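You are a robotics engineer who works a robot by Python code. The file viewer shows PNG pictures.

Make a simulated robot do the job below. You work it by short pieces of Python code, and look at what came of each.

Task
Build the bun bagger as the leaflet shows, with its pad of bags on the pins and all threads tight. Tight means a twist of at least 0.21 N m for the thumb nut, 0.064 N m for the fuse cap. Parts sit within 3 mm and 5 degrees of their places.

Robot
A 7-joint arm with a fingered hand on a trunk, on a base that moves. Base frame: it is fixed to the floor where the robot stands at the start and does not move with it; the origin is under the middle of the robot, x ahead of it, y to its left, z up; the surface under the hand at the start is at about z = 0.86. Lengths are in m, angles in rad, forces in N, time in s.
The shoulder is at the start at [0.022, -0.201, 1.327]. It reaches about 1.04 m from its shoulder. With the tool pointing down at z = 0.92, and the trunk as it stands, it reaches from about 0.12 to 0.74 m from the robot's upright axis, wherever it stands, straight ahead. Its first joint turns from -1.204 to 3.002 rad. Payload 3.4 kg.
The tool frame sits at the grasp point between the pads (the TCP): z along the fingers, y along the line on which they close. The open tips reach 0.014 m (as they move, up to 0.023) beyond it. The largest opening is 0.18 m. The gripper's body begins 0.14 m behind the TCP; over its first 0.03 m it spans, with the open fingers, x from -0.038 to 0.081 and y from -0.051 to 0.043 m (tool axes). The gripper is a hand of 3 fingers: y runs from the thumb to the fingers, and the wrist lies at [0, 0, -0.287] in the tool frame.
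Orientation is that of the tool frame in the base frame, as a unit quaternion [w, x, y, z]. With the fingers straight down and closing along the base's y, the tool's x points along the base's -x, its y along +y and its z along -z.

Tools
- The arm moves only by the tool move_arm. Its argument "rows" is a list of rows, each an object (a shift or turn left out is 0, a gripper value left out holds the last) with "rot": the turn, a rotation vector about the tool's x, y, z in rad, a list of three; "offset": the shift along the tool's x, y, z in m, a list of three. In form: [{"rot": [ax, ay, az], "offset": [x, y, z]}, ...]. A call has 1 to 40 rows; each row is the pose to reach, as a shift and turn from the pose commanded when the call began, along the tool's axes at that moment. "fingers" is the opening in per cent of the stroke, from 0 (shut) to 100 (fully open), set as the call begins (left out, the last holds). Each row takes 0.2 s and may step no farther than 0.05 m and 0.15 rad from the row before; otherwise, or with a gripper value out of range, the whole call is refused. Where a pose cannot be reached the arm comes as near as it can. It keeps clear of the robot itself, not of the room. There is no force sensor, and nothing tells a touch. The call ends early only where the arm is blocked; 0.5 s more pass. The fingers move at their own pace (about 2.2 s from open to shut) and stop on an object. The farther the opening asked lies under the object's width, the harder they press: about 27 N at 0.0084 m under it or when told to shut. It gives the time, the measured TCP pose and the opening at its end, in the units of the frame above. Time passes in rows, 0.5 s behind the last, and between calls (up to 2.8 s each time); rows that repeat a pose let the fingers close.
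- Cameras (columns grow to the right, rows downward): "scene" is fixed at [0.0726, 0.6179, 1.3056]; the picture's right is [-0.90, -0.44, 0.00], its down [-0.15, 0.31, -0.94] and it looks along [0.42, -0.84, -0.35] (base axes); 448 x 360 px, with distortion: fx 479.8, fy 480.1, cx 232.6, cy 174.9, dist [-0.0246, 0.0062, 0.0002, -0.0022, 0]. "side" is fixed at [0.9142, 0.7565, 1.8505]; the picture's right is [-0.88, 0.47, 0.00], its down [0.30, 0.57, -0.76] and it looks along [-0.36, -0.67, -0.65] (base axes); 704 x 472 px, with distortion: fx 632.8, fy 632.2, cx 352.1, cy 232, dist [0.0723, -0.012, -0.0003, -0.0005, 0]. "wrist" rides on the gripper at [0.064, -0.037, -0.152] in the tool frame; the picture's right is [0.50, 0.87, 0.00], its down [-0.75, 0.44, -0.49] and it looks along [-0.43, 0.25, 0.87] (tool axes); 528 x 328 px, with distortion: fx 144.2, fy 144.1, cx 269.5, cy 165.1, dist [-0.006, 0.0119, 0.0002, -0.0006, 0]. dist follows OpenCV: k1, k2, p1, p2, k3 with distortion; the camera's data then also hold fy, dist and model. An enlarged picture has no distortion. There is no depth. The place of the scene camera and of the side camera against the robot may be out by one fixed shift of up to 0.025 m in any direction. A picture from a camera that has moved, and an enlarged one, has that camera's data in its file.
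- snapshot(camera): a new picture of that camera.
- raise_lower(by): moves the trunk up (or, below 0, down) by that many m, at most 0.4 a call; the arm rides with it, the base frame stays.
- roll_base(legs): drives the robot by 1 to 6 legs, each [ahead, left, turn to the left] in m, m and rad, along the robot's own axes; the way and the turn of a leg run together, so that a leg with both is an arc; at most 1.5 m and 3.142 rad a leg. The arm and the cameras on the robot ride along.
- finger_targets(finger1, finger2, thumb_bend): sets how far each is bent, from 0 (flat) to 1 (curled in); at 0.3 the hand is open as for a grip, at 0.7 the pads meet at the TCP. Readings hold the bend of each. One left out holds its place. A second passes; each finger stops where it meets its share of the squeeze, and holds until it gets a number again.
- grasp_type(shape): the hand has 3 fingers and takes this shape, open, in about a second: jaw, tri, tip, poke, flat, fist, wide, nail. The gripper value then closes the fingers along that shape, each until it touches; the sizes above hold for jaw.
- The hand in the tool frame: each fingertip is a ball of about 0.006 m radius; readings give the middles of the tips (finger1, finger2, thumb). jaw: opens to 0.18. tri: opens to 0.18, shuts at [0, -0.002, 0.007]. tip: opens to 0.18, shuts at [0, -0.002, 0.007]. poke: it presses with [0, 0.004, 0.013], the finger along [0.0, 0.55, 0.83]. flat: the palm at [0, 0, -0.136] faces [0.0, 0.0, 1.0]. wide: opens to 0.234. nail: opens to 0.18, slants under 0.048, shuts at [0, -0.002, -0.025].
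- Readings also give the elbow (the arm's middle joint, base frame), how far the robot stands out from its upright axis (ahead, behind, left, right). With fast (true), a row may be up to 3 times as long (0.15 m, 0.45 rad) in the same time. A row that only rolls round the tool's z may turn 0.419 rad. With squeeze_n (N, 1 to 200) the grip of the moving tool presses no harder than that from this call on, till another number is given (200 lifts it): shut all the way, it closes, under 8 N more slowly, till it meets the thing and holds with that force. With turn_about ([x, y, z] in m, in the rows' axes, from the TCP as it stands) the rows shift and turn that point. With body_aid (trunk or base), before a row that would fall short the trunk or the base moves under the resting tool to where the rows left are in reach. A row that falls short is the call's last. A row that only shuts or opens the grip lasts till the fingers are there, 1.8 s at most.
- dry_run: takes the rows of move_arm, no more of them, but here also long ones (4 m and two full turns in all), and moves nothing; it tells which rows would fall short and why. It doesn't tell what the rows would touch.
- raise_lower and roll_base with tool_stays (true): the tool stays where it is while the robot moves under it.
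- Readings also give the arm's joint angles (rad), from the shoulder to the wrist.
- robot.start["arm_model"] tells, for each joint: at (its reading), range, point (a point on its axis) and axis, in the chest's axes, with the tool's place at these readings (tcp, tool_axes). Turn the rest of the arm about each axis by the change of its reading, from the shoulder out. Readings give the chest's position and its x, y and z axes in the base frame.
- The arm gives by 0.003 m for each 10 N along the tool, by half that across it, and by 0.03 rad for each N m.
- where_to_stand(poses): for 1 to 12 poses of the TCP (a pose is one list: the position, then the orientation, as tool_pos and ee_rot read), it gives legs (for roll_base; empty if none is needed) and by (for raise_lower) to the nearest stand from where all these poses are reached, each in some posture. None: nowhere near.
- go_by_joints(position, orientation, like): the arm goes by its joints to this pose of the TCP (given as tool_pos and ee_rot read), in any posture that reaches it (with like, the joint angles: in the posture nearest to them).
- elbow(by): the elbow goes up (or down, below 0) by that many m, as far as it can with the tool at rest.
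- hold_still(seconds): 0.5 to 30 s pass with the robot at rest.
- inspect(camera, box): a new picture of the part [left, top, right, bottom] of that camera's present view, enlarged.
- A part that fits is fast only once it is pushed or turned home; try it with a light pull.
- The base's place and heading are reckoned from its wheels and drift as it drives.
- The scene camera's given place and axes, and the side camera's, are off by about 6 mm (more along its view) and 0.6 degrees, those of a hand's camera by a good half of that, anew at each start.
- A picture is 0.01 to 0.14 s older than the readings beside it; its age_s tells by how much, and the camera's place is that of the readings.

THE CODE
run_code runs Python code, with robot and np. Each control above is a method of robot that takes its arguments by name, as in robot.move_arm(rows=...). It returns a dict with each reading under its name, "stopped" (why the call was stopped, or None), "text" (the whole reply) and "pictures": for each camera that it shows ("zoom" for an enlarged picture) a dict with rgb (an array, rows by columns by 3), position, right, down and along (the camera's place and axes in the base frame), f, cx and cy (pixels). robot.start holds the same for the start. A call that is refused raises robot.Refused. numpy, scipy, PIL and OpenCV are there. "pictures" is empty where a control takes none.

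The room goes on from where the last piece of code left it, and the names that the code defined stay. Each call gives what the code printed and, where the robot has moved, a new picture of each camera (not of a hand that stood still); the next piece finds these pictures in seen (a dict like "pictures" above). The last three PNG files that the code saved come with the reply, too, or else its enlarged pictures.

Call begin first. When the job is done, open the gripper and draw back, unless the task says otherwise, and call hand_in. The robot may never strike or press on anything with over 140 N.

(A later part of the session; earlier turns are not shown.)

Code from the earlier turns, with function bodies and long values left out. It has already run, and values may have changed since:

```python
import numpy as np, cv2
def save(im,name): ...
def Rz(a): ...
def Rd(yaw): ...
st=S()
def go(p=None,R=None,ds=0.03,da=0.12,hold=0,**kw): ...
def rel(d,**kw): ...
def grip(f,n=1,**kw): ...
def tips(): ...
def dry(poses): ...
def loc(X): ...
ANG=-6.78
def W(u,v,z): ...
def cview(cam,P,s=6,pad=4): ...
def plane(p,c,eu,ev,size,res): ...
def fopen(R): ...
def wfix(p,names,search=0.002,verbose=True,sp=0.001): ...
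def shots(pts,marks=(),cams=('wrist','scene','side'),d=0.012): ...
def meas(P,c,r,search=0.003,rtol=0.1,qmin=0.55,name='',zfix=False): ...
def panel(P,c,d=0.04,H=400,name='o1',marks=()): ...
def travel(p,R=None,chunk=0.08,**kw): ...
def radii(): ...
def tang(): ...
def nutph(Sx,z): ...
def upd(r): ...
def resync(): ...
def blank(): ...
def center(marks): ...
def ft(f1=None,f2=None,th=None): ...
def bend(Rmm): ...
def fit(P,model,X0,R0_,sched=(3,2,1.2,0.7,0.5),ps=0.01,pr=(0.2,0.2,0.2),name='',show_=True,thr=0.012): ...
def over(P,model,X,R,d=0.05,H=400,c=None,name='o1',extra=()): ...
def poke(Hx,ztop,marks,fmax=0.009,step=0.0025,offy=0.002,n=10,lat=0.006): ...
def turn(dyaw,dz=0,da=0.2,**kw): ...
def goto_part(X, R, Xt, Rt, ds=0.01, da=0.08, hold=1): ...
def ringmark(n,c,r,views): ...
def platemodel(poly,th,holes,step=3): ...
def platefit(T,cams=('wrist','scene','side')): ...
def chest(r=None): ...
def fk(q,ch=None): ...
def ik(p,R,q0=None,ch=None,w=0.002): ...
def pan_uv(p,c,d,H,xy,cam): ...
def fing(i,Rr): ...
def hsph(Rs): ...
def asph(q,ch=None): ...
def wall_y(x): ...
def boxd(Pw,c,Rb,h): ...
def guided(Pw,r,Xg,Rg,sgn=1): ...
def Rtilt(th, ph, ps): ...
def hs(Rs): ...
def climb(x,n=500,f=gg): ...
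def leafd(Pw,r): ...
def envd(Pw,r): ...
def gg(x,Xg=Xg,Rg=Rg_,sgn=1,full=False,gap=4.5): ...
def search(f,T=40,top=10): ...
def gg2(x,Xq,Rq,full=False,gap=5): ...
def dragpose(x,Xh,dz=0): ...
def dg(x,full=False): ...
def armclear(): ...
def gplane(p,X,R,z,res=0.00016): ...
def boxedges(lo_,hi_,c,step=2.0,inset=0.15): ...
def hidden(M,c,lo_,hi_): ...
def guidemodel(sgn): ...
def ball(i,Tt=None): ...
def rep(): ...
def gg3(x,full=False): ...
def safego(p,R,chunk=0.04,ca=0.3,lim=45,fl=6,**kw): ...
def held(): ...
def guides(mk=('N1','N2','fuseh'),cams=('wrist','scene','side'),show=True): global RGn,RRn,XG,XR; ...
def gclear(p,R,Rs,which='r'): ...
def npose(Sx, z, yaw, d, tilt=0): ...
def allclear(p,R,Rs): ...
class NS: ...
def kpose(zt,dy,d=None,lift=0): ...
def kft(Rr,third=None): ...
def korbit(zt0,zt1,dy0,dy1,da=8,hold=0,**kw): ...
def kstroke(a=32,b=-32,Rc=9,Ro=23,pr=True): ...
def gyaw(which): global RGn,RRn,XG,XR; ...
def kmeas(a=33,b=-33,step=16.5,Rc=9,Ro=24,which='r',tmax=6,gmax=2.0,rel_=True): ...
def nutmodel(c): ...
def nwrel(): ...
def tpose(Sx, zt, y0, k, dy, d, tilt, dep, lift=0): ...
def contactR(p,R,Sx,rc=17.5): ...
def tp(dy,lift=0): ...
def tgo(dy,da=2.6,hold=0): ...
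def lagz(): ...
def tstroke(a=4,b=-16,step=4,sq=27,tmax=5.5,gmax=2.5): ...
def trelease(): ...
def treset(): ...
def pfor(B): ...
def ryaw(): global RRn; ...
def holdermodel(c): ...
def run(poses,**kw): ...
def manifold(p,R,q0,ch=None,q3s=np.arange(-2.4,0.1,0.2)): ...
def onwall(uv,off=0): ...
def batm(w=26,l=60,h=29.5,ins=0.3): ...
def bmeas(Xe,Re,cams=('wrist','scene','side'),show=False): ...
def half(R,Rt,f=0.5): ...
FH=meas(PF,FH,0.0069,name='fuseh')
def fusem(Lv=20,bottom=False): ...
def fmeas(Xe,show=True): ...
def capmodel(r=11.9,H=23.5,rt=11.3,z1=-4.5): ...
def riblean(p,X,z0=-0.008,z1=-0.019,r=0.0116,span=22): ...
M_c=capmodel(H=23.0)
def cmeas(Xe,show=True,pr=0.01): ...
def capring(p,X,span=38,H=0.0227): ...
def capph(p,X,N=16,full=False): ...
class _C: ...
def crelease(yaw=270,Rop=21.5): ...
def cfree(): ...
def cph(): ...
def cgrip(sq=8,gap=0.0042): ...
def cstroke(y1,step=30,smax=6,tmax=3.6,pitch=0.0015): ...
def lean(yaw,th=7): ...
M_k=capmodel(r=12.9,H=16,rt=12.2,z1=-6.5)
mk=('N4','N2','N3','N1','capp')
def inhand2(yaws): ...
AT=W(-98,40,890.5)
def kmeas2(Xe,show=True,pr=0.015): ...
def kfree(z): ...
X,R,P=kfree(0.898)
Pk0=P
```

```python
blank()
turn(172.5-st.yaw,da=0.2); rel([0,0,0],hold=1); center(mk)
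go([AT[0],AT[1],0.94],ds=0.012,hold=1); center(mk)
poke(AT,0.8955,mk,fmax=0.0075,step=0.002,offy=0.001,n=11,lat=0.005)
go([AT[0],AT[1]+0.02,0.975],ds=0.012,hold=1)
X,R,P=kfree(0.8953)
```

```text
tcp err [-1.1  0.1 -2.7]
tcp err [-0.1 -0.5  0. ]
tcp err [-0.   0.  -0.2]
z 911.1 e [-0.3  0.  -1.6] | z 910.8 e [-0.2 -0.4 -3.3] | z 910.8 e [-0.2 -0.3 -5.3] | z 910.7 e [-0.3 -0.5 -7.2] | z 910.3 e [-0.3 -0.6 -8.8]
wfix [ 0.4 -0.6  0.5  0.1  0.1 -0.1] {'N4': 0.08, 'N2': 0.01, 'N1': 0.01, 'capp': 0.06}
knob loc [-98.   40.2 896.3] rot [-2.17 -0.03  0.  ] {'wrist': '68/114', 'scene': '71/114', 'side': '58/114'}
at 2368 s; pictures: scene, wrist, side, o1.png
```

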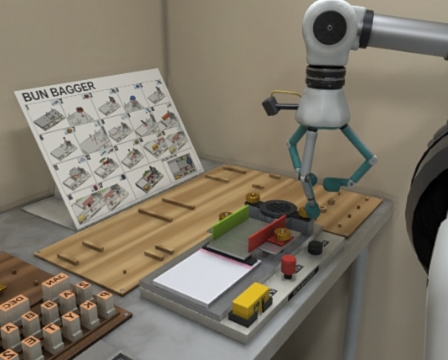

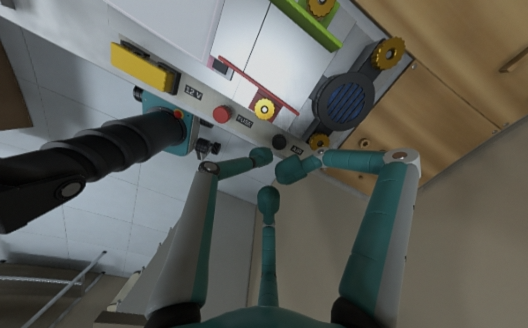

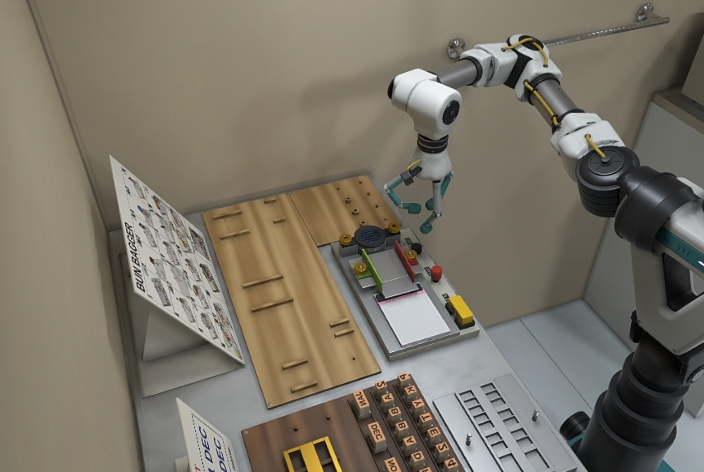

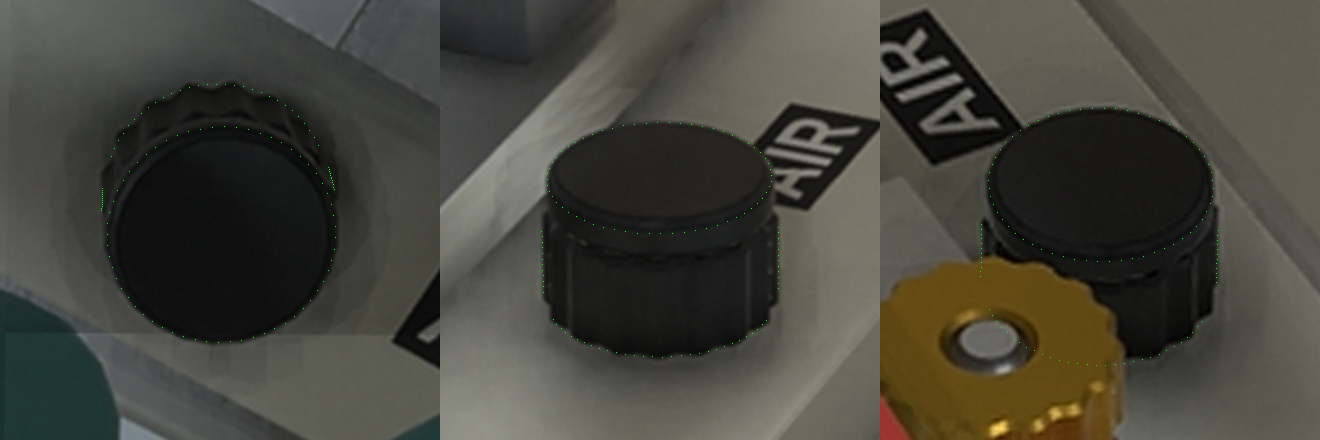

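```python
blank()
Pk1=P
rows=[]
for cam in ('scene','side'):
    a=panel({cam:Pk0[cam]},AT-[0,0,0.002],0.018,H=440,name=None); b=panel({cam:Pk1[cam]},AT-[0,0,0.002],0.018,H=440,name=None)
    f=lambda im:np.clip(255*(im/255.)**0.55*1.3,0,255).astype(np.uint8)
    ga,gb=[cv2.cvtColor(f(x),cv2.COLOR_RGB2GRAY) for x in (a,b)]
    rows.append(np.hstack([f(a),f(b),np.dstack([ga,gb,gb])]))
save(np.vstack(rows),'o1')
for PP in (Pk0,Pk1): fit({k:PP[k] for k in('scene','side')},M_k,np.r_[AT[:2],0.896],Rz(ANG),sched=(1.2,0.7,0.5),ps=0.002,pr=(0.05,0.05,0.001),name='knob',thr=0.004)
```

```text
knob loc [-98.   39.7 895.5] rot [-0.3  -0.54  0.  ] {'scene': '70/114', 'side': '71/114'}
knob loc [-98.2  40.2 896.4] rot [-1.82 -0.85  0.01] {'scene': '78/114', 'side': '59/114'}
at 2368 s; pictures: o1.png
```

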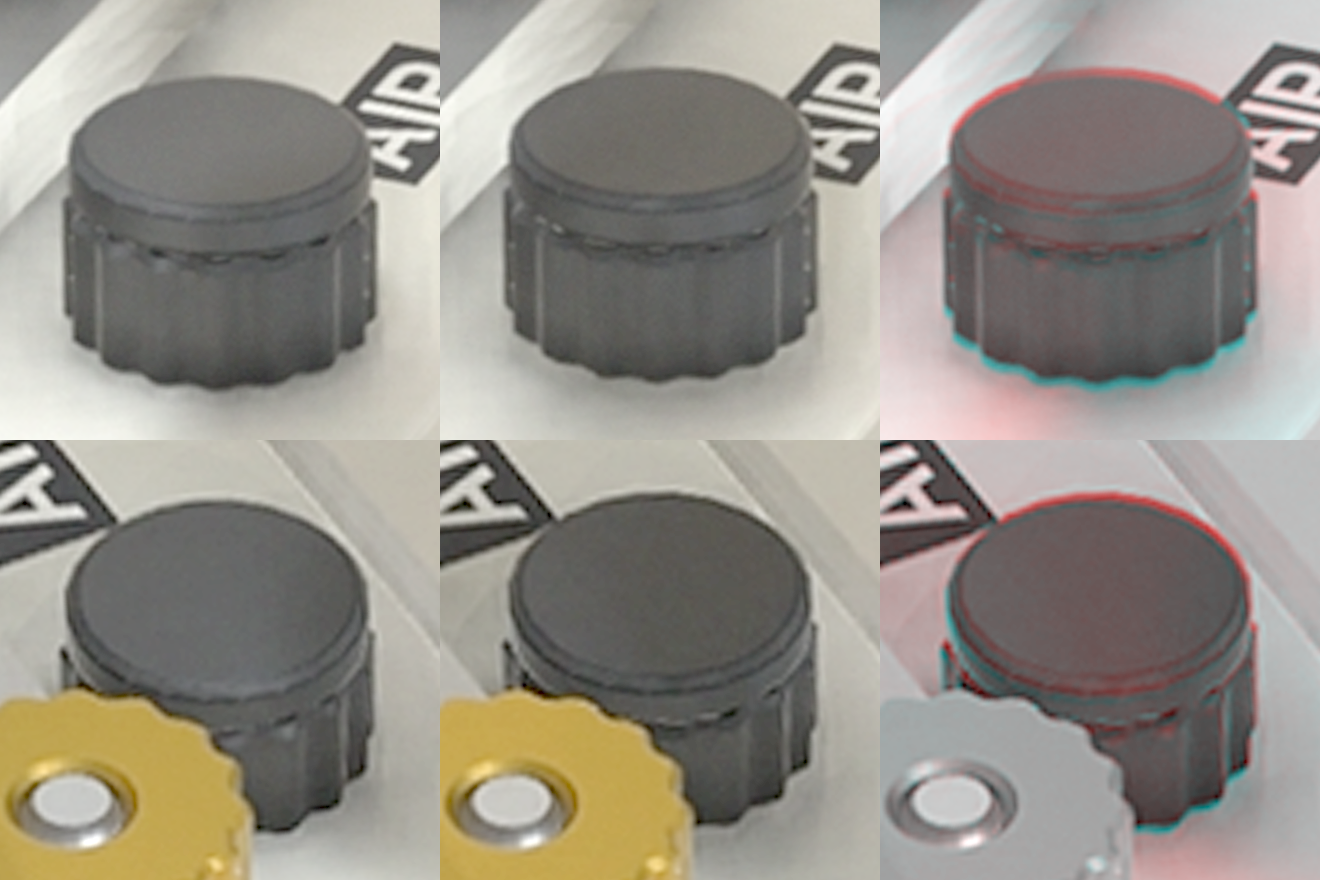

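```python
blank()
def kq(z=0.896,name='knob'):
    P=shots([np.r_[AT[:2],z],AT-[0,0,0.012]],(),('scene','side'),d=0.016)
    X,R=fit(P,M_k,np.r_[AT[:2],z],Rz(ANG),sched=(1.5,1.0,0.7,0.5),ps=0.002,pr=(0.05,0.05,0.001),name=name,thr=0.004); return X,R,P
upd(robot.hold_still(seconds=3)); kq(name='after wait')
turn(232.5-st.yaw,da=0.2); go([AT[0],AT[1],0.94],ds=0.012,hold=1); center(mk)
go(np.r_[AT[:2],0.917],ds=0.005,hold=1); center(mk); go(np.r_[AT[:2],0.915],hold=1); e0=st.mp-st.p; ims=[]
for dz in (-0.002,-0.002,-0.002,-0.002,-0.002,0.002,0.002,0.002,0.002,0.002,0.003):
    rel([0,0,dz],ds=0.001,hold=1); print('cmd %.1f z %.1f'%(st.p[2]*1000,st.mp[2]*1000),np.round((st.mp-st.p-e0)*1000,1),np.round(tips()[2]*1000,1),end=' '); X,R,P=kq(); ims.append(panel({'scene':P['scene']},AT+[0,0,0.002],0.02,H=220,name=None))
save(np.vstack([np.hstack(ims[:6]),np.hstack(ims[5:11])]),'o1')
```

```text
after wait loc [-98.2  40.2 896.4] rot [-1.86 -0.86  0.01] {'scene': '82/114', 'side': '64/114'}
tcp err [-0.  -0.2  0.1]
tcp err [ 0.6 -0.1  0.4]
cmd 913.0 z 913.3 [ 0.2  1.2 -0.8] [ 0.1 -0.4  6.8] knob loc [-98.1  39.8 896.2] rot [ 0.4  -0.55 -0.  ] {'scene': '55/114', 'side': '40/114'}
cmd 911.0 z 912.1 [-0.1  2.   0. ] [ 0.1 -0.4  6.8] knob loc [-97.8  40.1 896.1] rot [-1.1   1.08 -0.01] {'scene': '53/114', 'side': '47/114'}
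cmd 909.0 z 912.2 [0.1 1.  2.1] [0.1 1.  6.9] knob loc [-97.9  39.6 896.1] rot [1.07 0.37 0.  ] {'scene': '49/114', 'side': '34/114'}
cmd 907.0 z 910.5 [-1.3  1.   2.4] [0.1 1.  6.9] knob loc [-97.8  40.1 896.2] rot [-1.19  1.02 -0.01] {'scene': '51/114', 'side': '44/114'}
cmd 905.0 z 910.9 [-1.2  0.9  4.8] [0.1 1.  6.9] knob loc [-97.8  40.1 896.1] rot [-1.05  1.08 -0.01] {'scene': '47/114', 'side': '37/114'}
cmd 907.0 z 911.9 [0.3 1.1 3.8] [0.1 1.  6.9] knob loc [-97.8  40.  896.1] rot [-1.23  1.   -0.01] {'scene': '55/114', 'side': '41/114'}
cmd 909.0 z 912.0 [0.8 0.6 1.9] [-0.2 -0.8  7.9] knob loc [-97.8  40.  896.1] rot [-1.18  0.92 -0.01] {'scene': '50/114', 'side': '44/114'}
cmd 911.0 z 912.2 [1.2 0.3 0.1] [-0.2 -0.8  7.9] knob loc [-98.2  40.2 896.4] rot [-1.39 -0.86  0.01] {'scene': '53/114', 'side': '36/114'}
cmd 913.0 z 912.5 [-0.5  1.  -1.6] [-0.2 -1.7  7.9] knob loc [-98.1  39.7 896.2] rot [ 0.41 -0.53 -0.  ] {'scene': '53/114', 'side': '42/114'}
cmd 915.0 z 915.8 [-0.2  0.4 -0.3] [0.  0.  7.4] knob loc [-98.2  39.8 896.2] rot [ 0.29 -1.14 -0.  ] {'scene': '66/114', 'side': '37/114'}
cmd 918.0 z 917.8 [ 0.3  1.  -1.3] [0.  0.  7.4] knob loc [-98.2  39.8 896.2] rot [ 0.12 -1.18 -0.  ] {'scene': '75/114', 'side': '46/114'}
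at 2386 s; pictures: scene, wrist, side, o1.png
```

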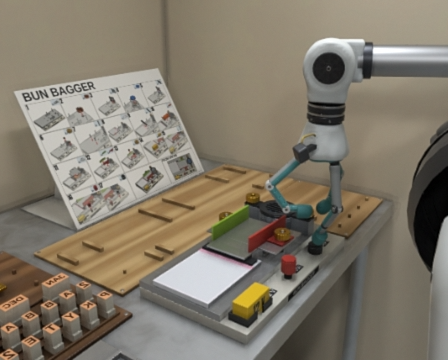

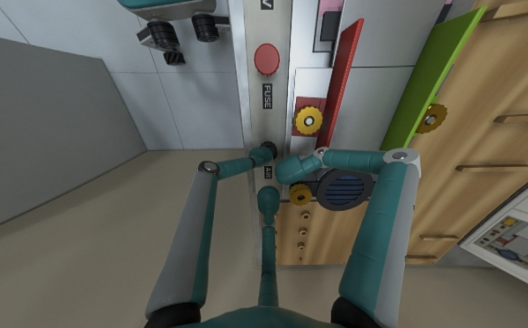

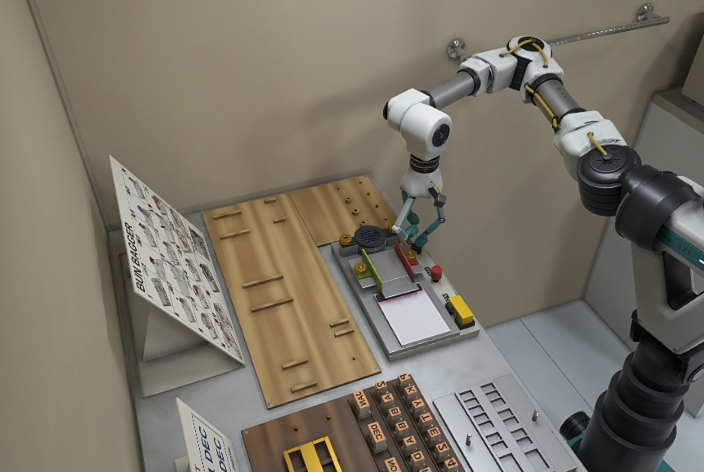

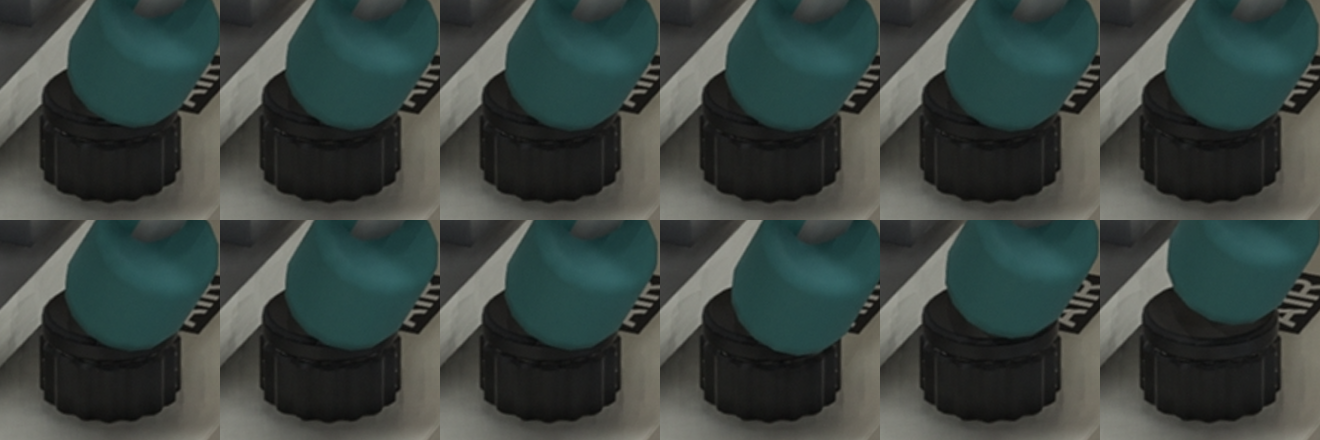

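```python
blank()
go(np.r_[AT[:2],0.975],ds=0.012); upd(robot.grasp_type(shape='jaw')); grip(fopen(0.022),n=9); print(radii())
while st.yaw>70: turn(max(-100,70-st.yaw),da=0.2)
def lean2(yaw,th): return Rd(yaw)@Rd(-7.5).T@Rtilt(th,-97.5,-7.5)
for th in (7,10,13):
    for y in (60,70):
        Rq=lean2(y,th); print(th,y,[[a for a in allclear(np.r_[AT[:2],z]-Rq@[0,0,0.009],Rq,[r_]*3) if a[1]!='air'][:2] for z,r_ in ((0.8905,16.5),(0.8905,21))])
```

```text
(array([22.2, 21.3, 21.9]), array([7.1, 6.6, 7.2]))
7 60 [[(0.9, 'deck', 2), (3.3, 'strip', 0)], [(-2.9, 'deck', 2), (3.0, 'strip', 0)]]
7 70 [[(0.1, 'deck', 2), (3.3, 'strip', 0)], [(-3.8, 'deck', 2), (3.0, 'strip', 0)]]
10 60 [[(1.2, 'deck', 2), (2.9, 'strip', 0)], [(-2.1, 'deck', 2), (2.5, 'strip', 0)]]
10 70 [[(0.4, 'deck', 2), (2.9, 'strip', 0)], [(-2.9, 'deck', 2), (2.5, 'strip', 0)]]
13 60 [[(1.6, 'deck', 2), (2.5, 'strip', 0)], [(-1.2, 'deck', 2), (2.0, 'strip', 0)]]
13 70 [[(0.8, 'deck', 2), (2.5, 'strip', 0)], [(-1.9, 'deck', 2), (2.0, 'strip', 0)]]
at 2396 s; pictures: scene, wrist, side
```

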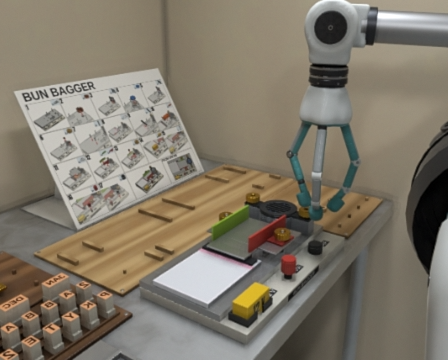

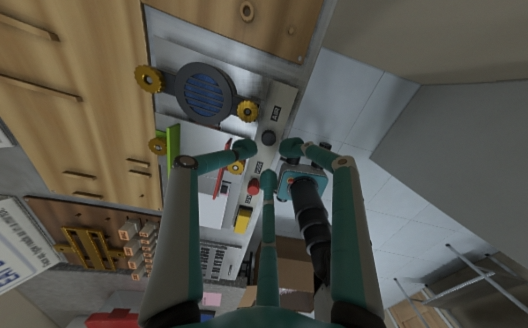

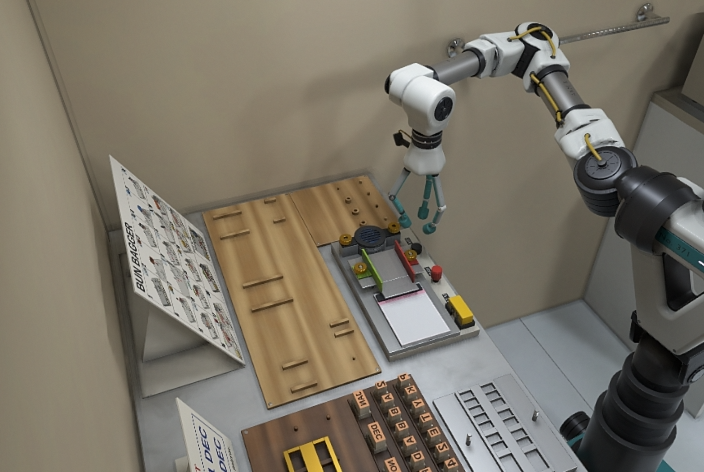

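```python
blank()
yq=262.5; Rq=Rd(yq)
pq=np.r_[AT[:2],0.8905]-Rq@[0,0.0092,0.009]
print([[a for a in allclear(pq,Rq,[r_,r_,40]) if a[1]!='air'] for r_ in (18.5,25)])
while st.yaw<yq: turn(min(100,yq-st.yaw),da=0.2)
rel([0,0,0],hold=1,squeeze_n=5); ft(bend(25),bend(25),bend(45)); print(radii())
go(pq+[0,0,0.045],ds=0.01,hold=1); center(mk); go(pq+[0,0,0.016],ds=0.006,hold=1); center(mk); go(pq,ds=0.004,hold=1); print(np.round((st.mp-st.p)*1000,1)); X,R,Pa=kq(name='before')
ft(bend(12),bend(12)); upd(robot.hold_still(seconds=0.8)); print(radii(),tang()); X,R,Pb=kq(name='pinched'); ims=[panel({'scene':Pb['scene']},AT+[0,0,0.002],0.022,H=330,name=None)]
for i in range(3):
    rel([0,0,0.0013],ds=0.001,hold=1); print(radii(),tang(),np.round((st.mp-st.p)*1000,1)); X,R,Pb=kq(z=X[2]+0.0005,name='pull'); ims.append(panel({'scene':Pb['scene']},AT+[0,0,0.002],0.022,H=330,name=None))
save(np.hstack(ims),'o1')
```

```text
[[(3.1, 'N2', 1), (3.7, 'plate', 0)], [(1.7, 'N2', 1), (1.8, 'plate', 0)]]
(array([26.3, 26.2, 38.4]), array([7.1, 6.9, 8.4]))
tcp err [ 0.  -0.1 -0.1]
tcp err [ 1.1  0.6 -0. ]
[-1.  -1.   0.9]
before loc [-97.8  40.2 896.2] rot [0.45 1.8  0.01] {'scene': '51/114', 'side': '35/114'}
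(array([22.3, 19.6, 47.4]), array([8.9, 7.2, 6.8])) [-0.2 -0.5 -0.2]
pinched loc [-97.9  40.3 896.1] rot [1.02 1.72 0.02] {'scene': '36/114', 'side': '30/114'}
(array([22.3, 19.6, 47.4]), array([8.9, 7.2, 6.8])) [-0.2 -0.5 -0.2] [-2.9 -0.7 -0.8]
pull loc [-97.9  40.4 896.2] rot [0.51 1.56 0.01] {'scene': '33/114', 'side': '27/114'}
(array([22.3, 19.6, 47.4]), array([8.9, 7.2, 6.8])) [-0.2 -0.5 -0.2] [-2.4 -0.9 -1. ]
pull loc [-97.9  40.3 896.2] rot [0.19 1.63 0.  ] {'scene': '36/114', 'side': '25/114'}
(array([20.3, 19.6, 47.4]), array([8.4, 7.2, 6.8])) [-0.1 -0.5 -0.2] [-4.2 -0.7 -0.8]
pull loc [-97.9  40.2 896.2] rot [0.32 1.48 0.  ] {'scene': '33/114', 'side': '39/114'}
at 2412 s; pictures: scene, wrist, side, o1.png
```

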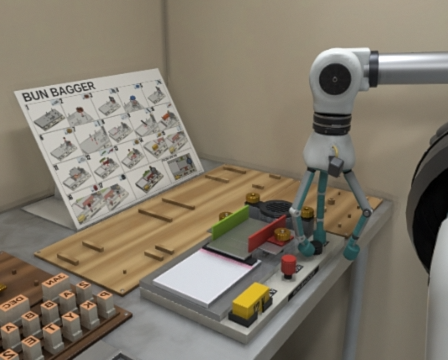

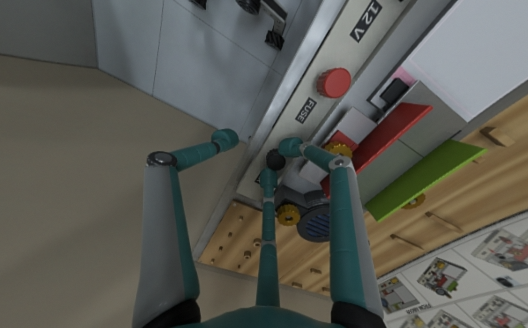

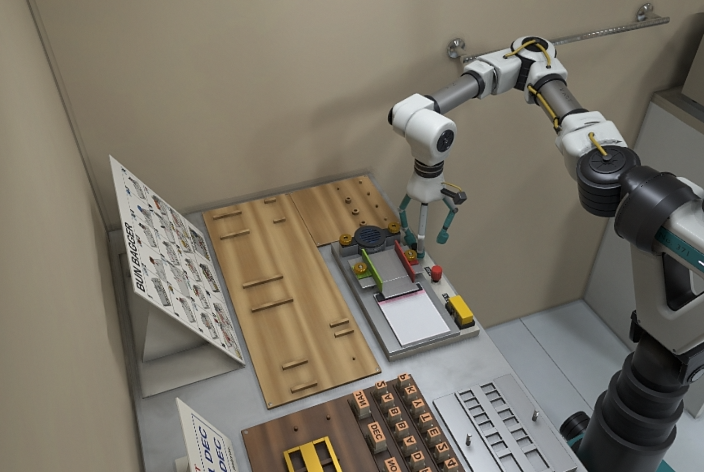

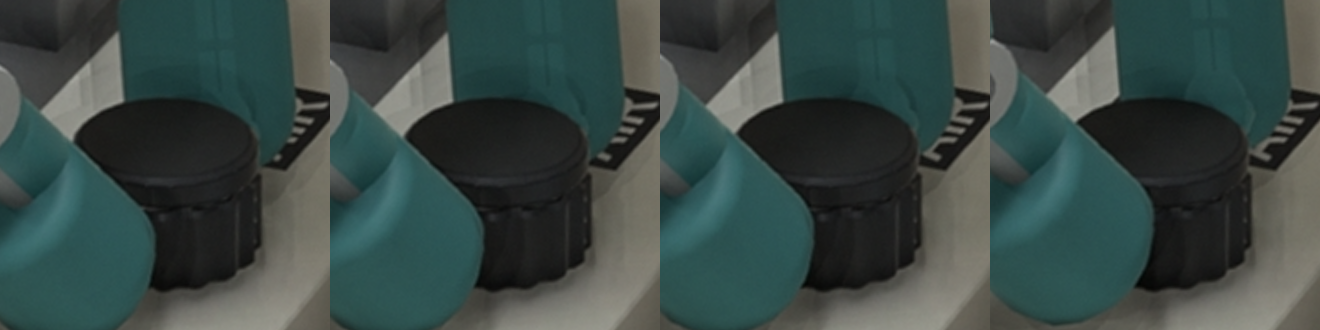

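```python
blank()
ft(bend(26),bend(26)); upd(robot.hold_still(seconds=0.5)); print(radii(),tang())
rel([0,0,0.012],ds=0.003); go(np.r_[AT[:2],0.98],ds=0.01); kq(name='free')
upd(robot.grasp_type(shape='poke')); rel([0,0,0],hold=4,squeeze_n=200); turn(202.5-st.yaw,da=0.2)
go([AT[0],AT[1],0.94],ds=0.012,hold=1); center(mk); go(np.r_[AT[:2],0.918],ds=0.005,hold=1); center(mk); go(np.r_[AT[:2],0.915],hold=1); e0=st.mp-st.p
for dz in (-0.003,-0.003,-0.003,-0.003,-0.002,-0.002):
    rel([0,0,dz],ds=0.001,hold=1); e=st.mp-st.p-e0; print('cmd %.1f z %.1f'%(st.p[2]*1000,st.mp[2]*1000),np.round(e*1000,1),np.round(tips()[2]*1000,1),end=' '); X,R,P=kq()
    if e[2]>0.0105 or np.hypot(*e[:2])>0.005: break
go(np.r_[AT[:2],0.918],ds=0.001,hold=1); go(np.r_[AT[:2],0.975],ds=0.01,hold=1); X,R,P=kfree(0.896)
```

```text
(array([26. , 26.7, 47.4]), array([8.4, 7. , 6.8])) [-0.1  0.1 -0.2]
free loc [-98.   39.9 896.4] rot [-0.12  0.2  -0.  ] {'scene': '71/114', 'side': '58/114'}
tcp err [-2.3 -0.1 -0.2]
tcp err [ 0.5 -0.2  0.4]
cmd 912.0 z 912.9 [1.3 0.  1.4] [-0.2 -0.8  7. ] knob loc [-97.8  40.  896.1] rot [-0.83  0.91 -0.01] {'scene': '46/114', 'side': '38/114'}
cmd 909.0 z 912.7 [0.5 2.1 4.2] [-0.5  0.9  7.3] knob loc [-97.8  40.  896.1] rot [-0.66  1.22 -0.01] {'scene': '48/114', 'side': '38/114'}
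cmd 906.0 z 912.8 [0.4 2.4 7.3] [-0.1  2.9  6.9] knob loc [-97.8  40.  896.1] rot [-0.69  1.07 -0.01] {'scene': '49/114', 'side': '39/114'}
cmd 903.0 z 912.4 [0.4 2.3 9.9] [0.6 0.3 7.2] knob loc [-97.8  39.9 896. ] rot [-0.66  1.08 -0.01] {'scene': '49/114', 'side': '39/114'}
cmd 901.0 z 911.1 [ 0.2  2.7 10.6] [0.4 2.  6.8] knob loc [-97.8  40.  896.1] rot [-0.87  1.22 -0.01] {'scene': '45/114', 'side': '40/114'}
wfix [ 0.5 -0.7  0.4 -0.3  0.1  0.5] {'N4': 0.05, 'N3': 0.08, 'N1': 0.06, 'capp': 0.02}
knob loc [-98.   40.  896.5] rot [-0.26  0.05 -0.  ] {'wrist': '60/114', 'scene': '78/114', 'side': '64/114'}
at 2435 s; pictures: scene, wrist, side, o1.png
```

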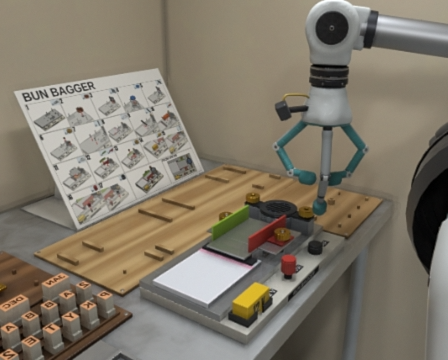

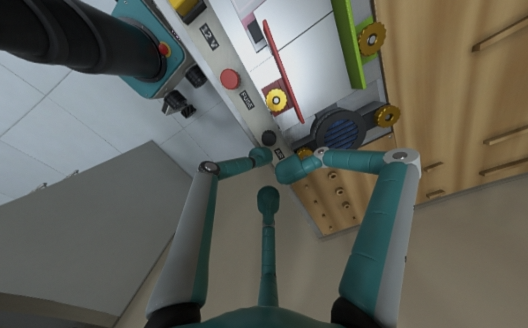

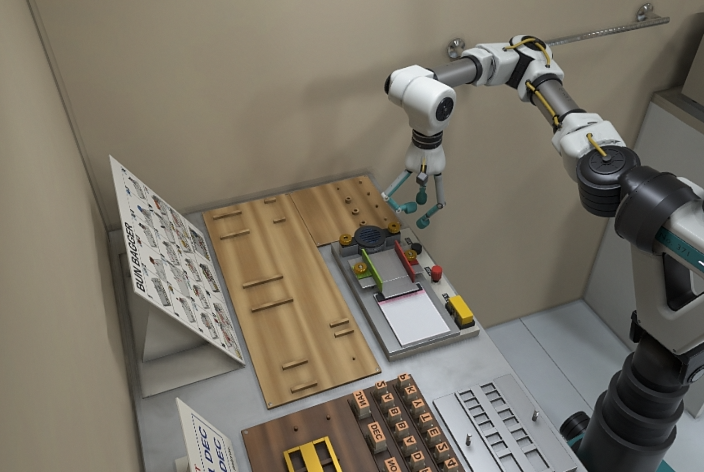

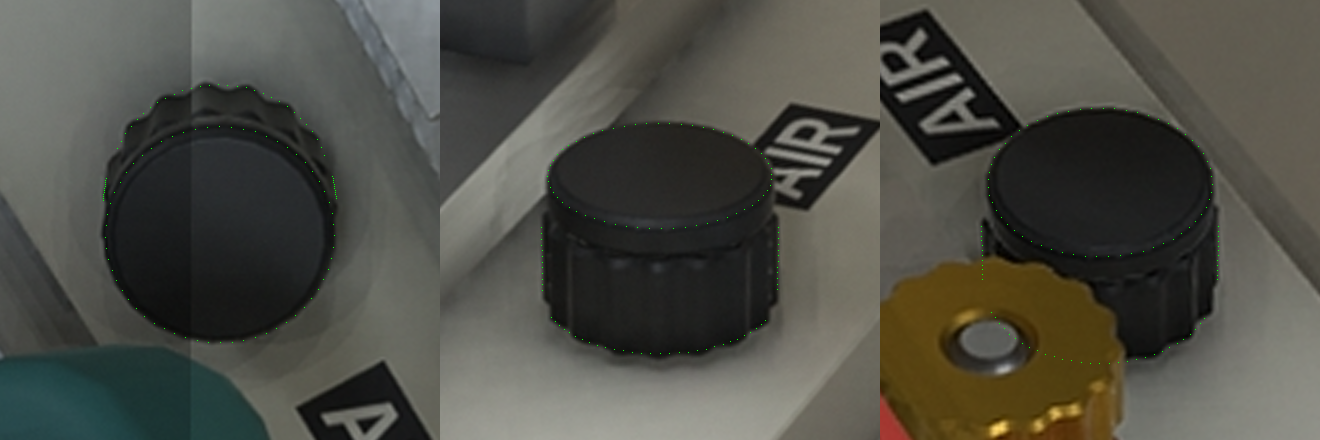

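```python
blank()
BT=W(-97.6,249.9,908.5)
go(np.r_[AT[:2],0.985]); travel([BT[0],BT[1],0.985],150); rel([0,0,0],hold=1)
mkh=('capp','N4','N3','N2')
center(mkh); Xb0,Rb0=bmeas(BT,Rz(ANG))
go([BT[0],BT[1],0.95],ds=0.012,hold=1); center(mkh)
poke(BT,0.9085+0.002,mkh,fmax=0.0058,step=0.002,offy=0.001,n=9,lat=0.005)
go([BT[0]+0.01,BT[1]-0.03,0.985],ds=0.012,hold=1)
Xb1,Rb1=bmeas(BT,Rz(ANG),show=True)
```

```text
tcp err [-0.3  0.8 -1.1]
wfix [ 1.1  0.8 -0.3 -0.2 -0.   0.2] {'N4': 0.08, 'N3': 0.02, 'N2': 0.04}
bat loc [-97.1 249.7 907.7] rot [-0.7   1.63  0.1 ] {'wrist': '87/137', 'scene': '74/162', 'side': '62/162'}
tcp err [-0.3 -1.3  0.6]
tcp err [0.7 1.3 0.6]
z 924.1 e [-0.1 -0.   0.4] | z 925.8 e [-1.3 -0.2 -3.3] | z 923.6 e [-1.7 -2.8 -3.1] | z 924.0 e [-1.7 -2.8 -5.5] | z 923.4 e [-1.8 -3.  -6.9]
wfix [ 1.9  0.1 -0.3  0.1 -0.1  0.5] {'N4': 0.02, 'N3': 0.01}
bat loc [-97.2 250.  907.8] rot [-0.87  0.88  0.5 ] {'wrist': '32/137', 'scene': '55/162', 'side': '79/162'}
at 2451 s; pictures: scene, wrist, side, o1.png
```

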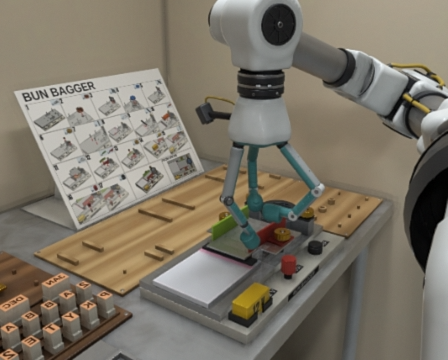

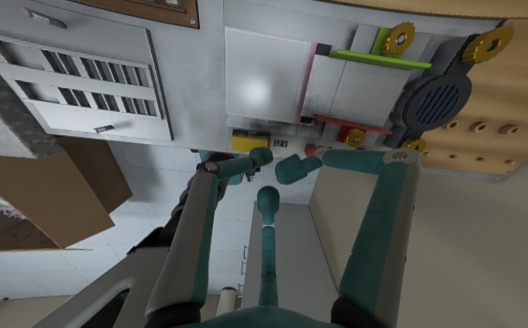

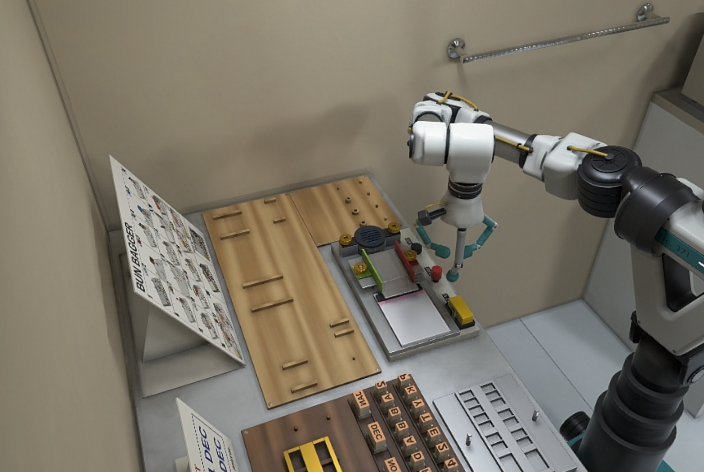

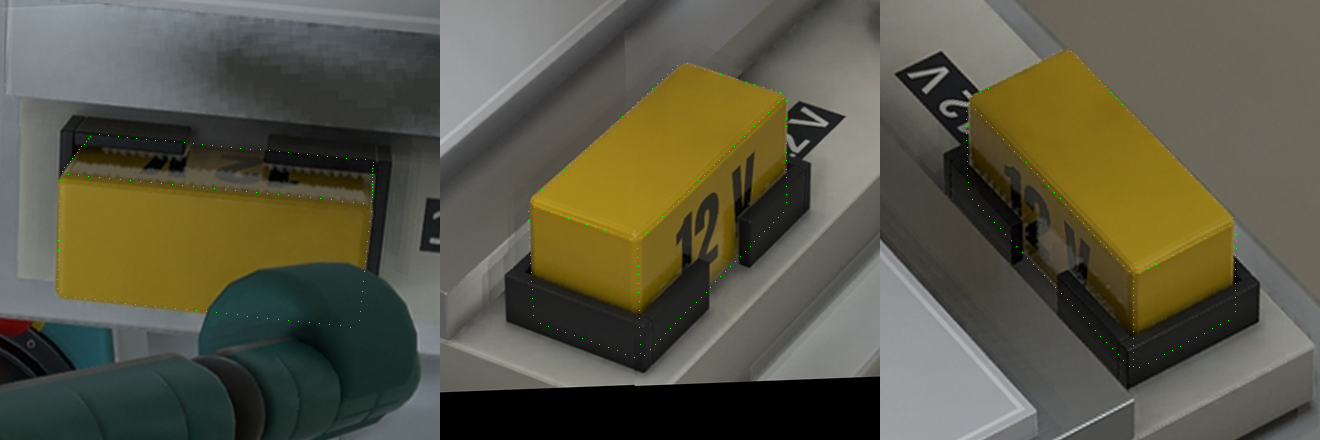

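```python
blank()
go([st.p[0],st.p[1],1.0]); upd(robot.grasp_type(shape='jaw')); grip(100,n=6)
travel([0.385,0.02,1.03],60); rel([0,0,0],hold=2)
mk=('N1','N2','N3','N4','capp','cupA')
P=guides(mk,show=False)
for n,(u,v,z) in dict(N1=(58,0,937.6),N2=(-58,0,937.6),N3=(58,90,929.3),N4=(-58,90,929.3)).items():
    T=W(u,v,z); PP=shots([T],mk,d=0.014); meas(PP,T,0.0052,search=0.002,rtol=0.03,qmin=0.4,name=n); print('   phase %.1f'%nutph(T,T[2]))
m=cview('wrist',[W(-125,-55,890),W(90,-55,890),W(-125,300,890),W(90,300,890)],s=4); m=wfix(m,mk)
Uv=(W(1,0,0)-W(0,0,0))*1000; Vv_=(W(0,1,0)-W(0,0,0))*1000
save(plane(m,W(-15,125,905),-Vv_,-Uv,(0.39,0.24),0.0003),'o1')
ps_=cview('side',[W(-125,-55,880),W(90,-55,940),W(-125,300,870),W(90,300,870)],s=4); pc_=cview('scene',[W(-125,-55,880),W(90,-55,940),W(-125,300,870),W(90,300,870)],s=4)
save(np.hstack([panel({'scene':pc_},W(-15,140,895),0.17,H=700,name=None),panel({'side':ps_},W(-15,130,895),0.18,H=700,name=None)]),'o2')
```

```text
wfix [ 0.1  0.1 -0.1  0.1  0.1 -2. ] {'N3': 0.08, 'N4': 0.12, 'capp': 0.07}
green loc [ 57.6  89.4 915.1] rot [ 0.68 -0.39 -0.29] {'wrist': '129/244', 'scene': '68/193', 'side': '95/296'}
red loc [-58.4  90.  915.3] rot [ -0.08   0.04 176.87] {'wrist': '128/248', 'scene': '93/295', 'side': '92/265'}
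wfix [ 0.1  0.1 -0.   0.1  0.1 -1.9] {'N3': 0.06, 'N4': 0.08, 'capp': 0.05}
N1 loc [ 58.   -0.1 937.4] {'scene': ((5.1), 0.67, 0.04), 'side': ((5.1), 0.85, 0.04)}
   phase 9.5
wfix [ 0.1  0.1 -0.1  0.1  0.1 -1.9] {'N3': 0.06, 'N4': 0.08, 'capp': 0.05}
N2 loc [-58.   -0.1 937.4] {'scene': ((5.0), 0.74, 0.07), 'side': ((5.1), 0.78, 0.07)}
   phase 10.0
wfix [ 0.1  0.1 -0.1  0.1  0.1 -2. ] {'N3': 0.08, 'N4': 0.12, 'capp': 0.07}
N3 loc [ 58.   90.  929.3] {'wrist': ((5.2), 0.99, 0.07), 'scene': ((5.1), 0.6, 0.04), 'side': ((5.1), 0.82, 0.08)}
   phase 17.2
wfix [ 0.1  0.1 -0.1  0.1  0.1 -2. ] {'N3': 0.08, 'N4': 0.12, 'capp': 0.07}
N4 loc [-58.   89.9 929.3] {'wrist': ((5.1), 1.0, 0.08), 'scene': ((5.1), 0.74, 0.04), 'side': ((5.2), 0.75, 0.09)}
   phase 7.9
wfix [-0.   0.2  0.   0.1  0.1 -1.7] {'N3': 0.06, 'N4': 0.08, 'capp': 0.05}
at 2459 s; pictures: scene, wrist, side, o1.png, o2.png
```

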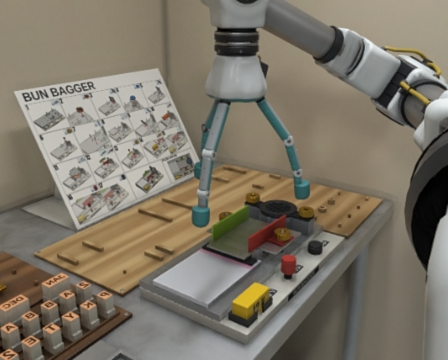

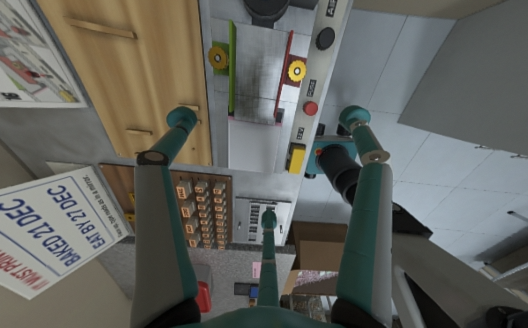

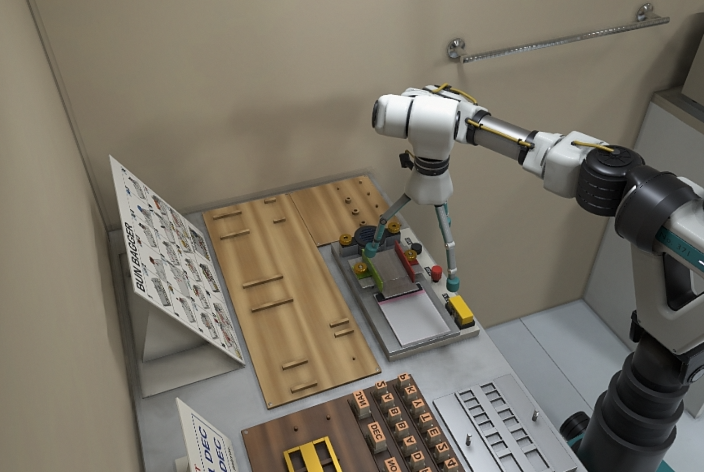

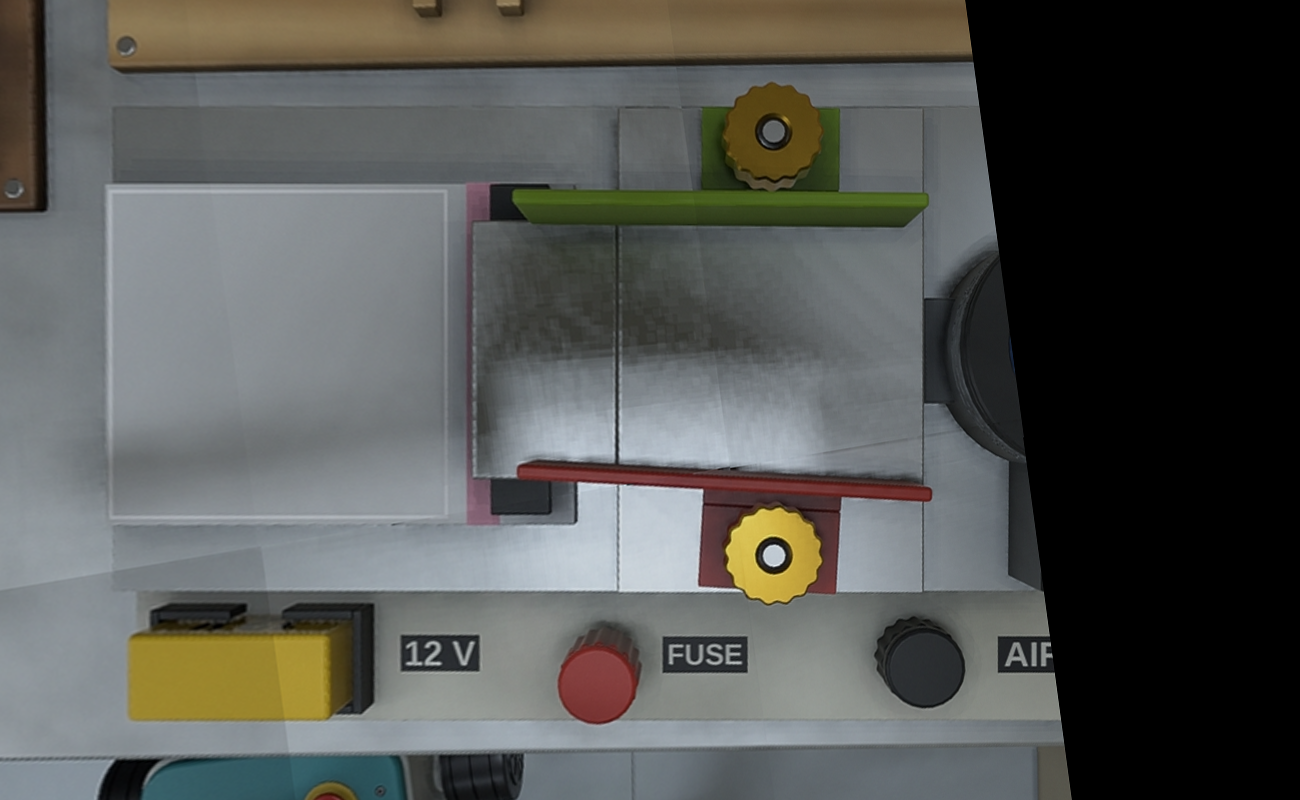

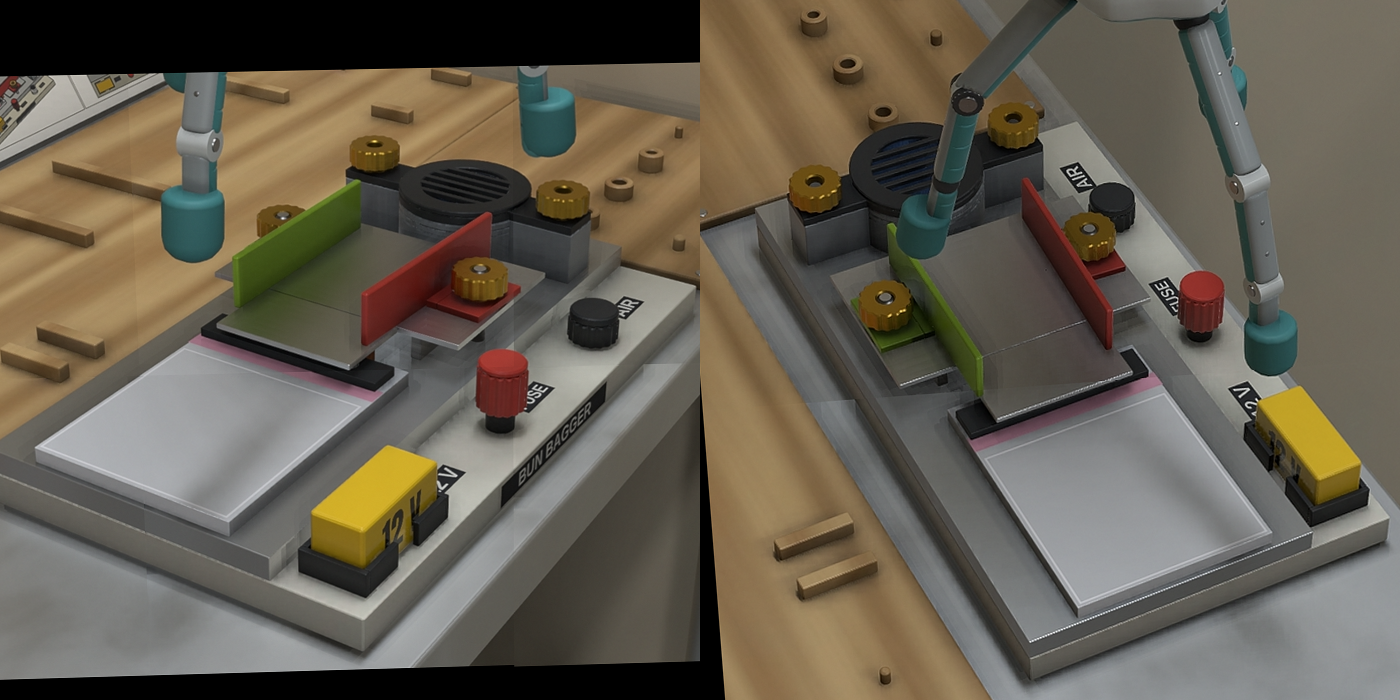

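```python
blank()
tgt=np.array([0.37,0.13,1.07]); print(dry([(tgt,st.R)]))
travel(tgt,ds=0.02); r=upd(robot.raise_lower(by=0.08)); upd(robot.hold_still(seconds=6)); resync(); print(st.r['text'])
ps_=cview('side',[W(-125,-55,880),W(90,-55,940),W(-125,300,870),W(90,300,870)],s=4); pc_=cview('scene',[W(-125,-55,880),W(90,-55,940),W(-125,300,870),W(90,300,870)],s=4)
save(np.hstack([panel({'scene':pc_},W(-15,140,895),0.17,H=700,name=None),panel({'side':ps_},W(-15,130,895),0.18,H=700,name=None)]),'o1')
s0=robot.start['pictures']['side']['rgb']; s1=robot.snapshot(camera='side')['pictures']['side']['rgb']; save(np.hstack([s0,s1]),'o2')
kq(); T=np.r_[FH[:2],0.914]; Pc=shots([T,T-[0,0,0.023]],(),('scene','side'),d=0.014); fit(Pc,M_c,T,Rz(ANG),sched=(1.2,0.7,0.5),ps=0.001,pr=(0.02,0.02,0.001),name='cap',thr=0.004); print(capph(Pc['scene'],T))
```

```text
every row is in reach
fingertips at the last pose, as now bent (base frame): [[0.286, 0.078, 1.062], [0.369, 0.223, 1.062], [0.453, 0.079, 1.063]]
clock: 2468.3
tool_pos: [0.3687, 0.1268, 1.1495]
ee_rot: [0.0, -0.499, 0.866, -0.004]
width: 0.179
shape: jaw
bend: [0.3, 0.3, 0.3]
fingertips: [[0.084, 0.0482, 0.0069], [-0.0829, 0.0487, 0.0069], [-0.0003, -0.0959, 0.0073]]
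joint angles: [1.728, 0.977, -1.134, 2.047, -1.253, 2.012, 1.679]
elbow: [0.2685, -0.1681, 1.281]
trunk travel left (down, up): [-0.346, 0.196]
robot x, y, heading: [0.0005, 0.3328, -0.0]
stands out: [0.479, 0.282, 0.27, 0.59]
chest position: [0.0185, 0.3272, 1.2393]
chest axes: [[0.9991, -0.0002, -0.0415], [0.0004, 1.0, 0.0047], [0.0415, -0.0047, 0.9991]]
knob loc [-98.   39.9 896.5] rot [-0.28 -0.21  0.  ] {'scene': '79/114', 'side': '66/114'}
cap loc [-97.9 139.6 914. ] rot [-0.45 -0.04  0.  ] {'scene': '95/140', 'side': '82/140'}
13.947870790046515
at 2468 s; pictures: scene, wrist, side, o1.png, o2.png
```

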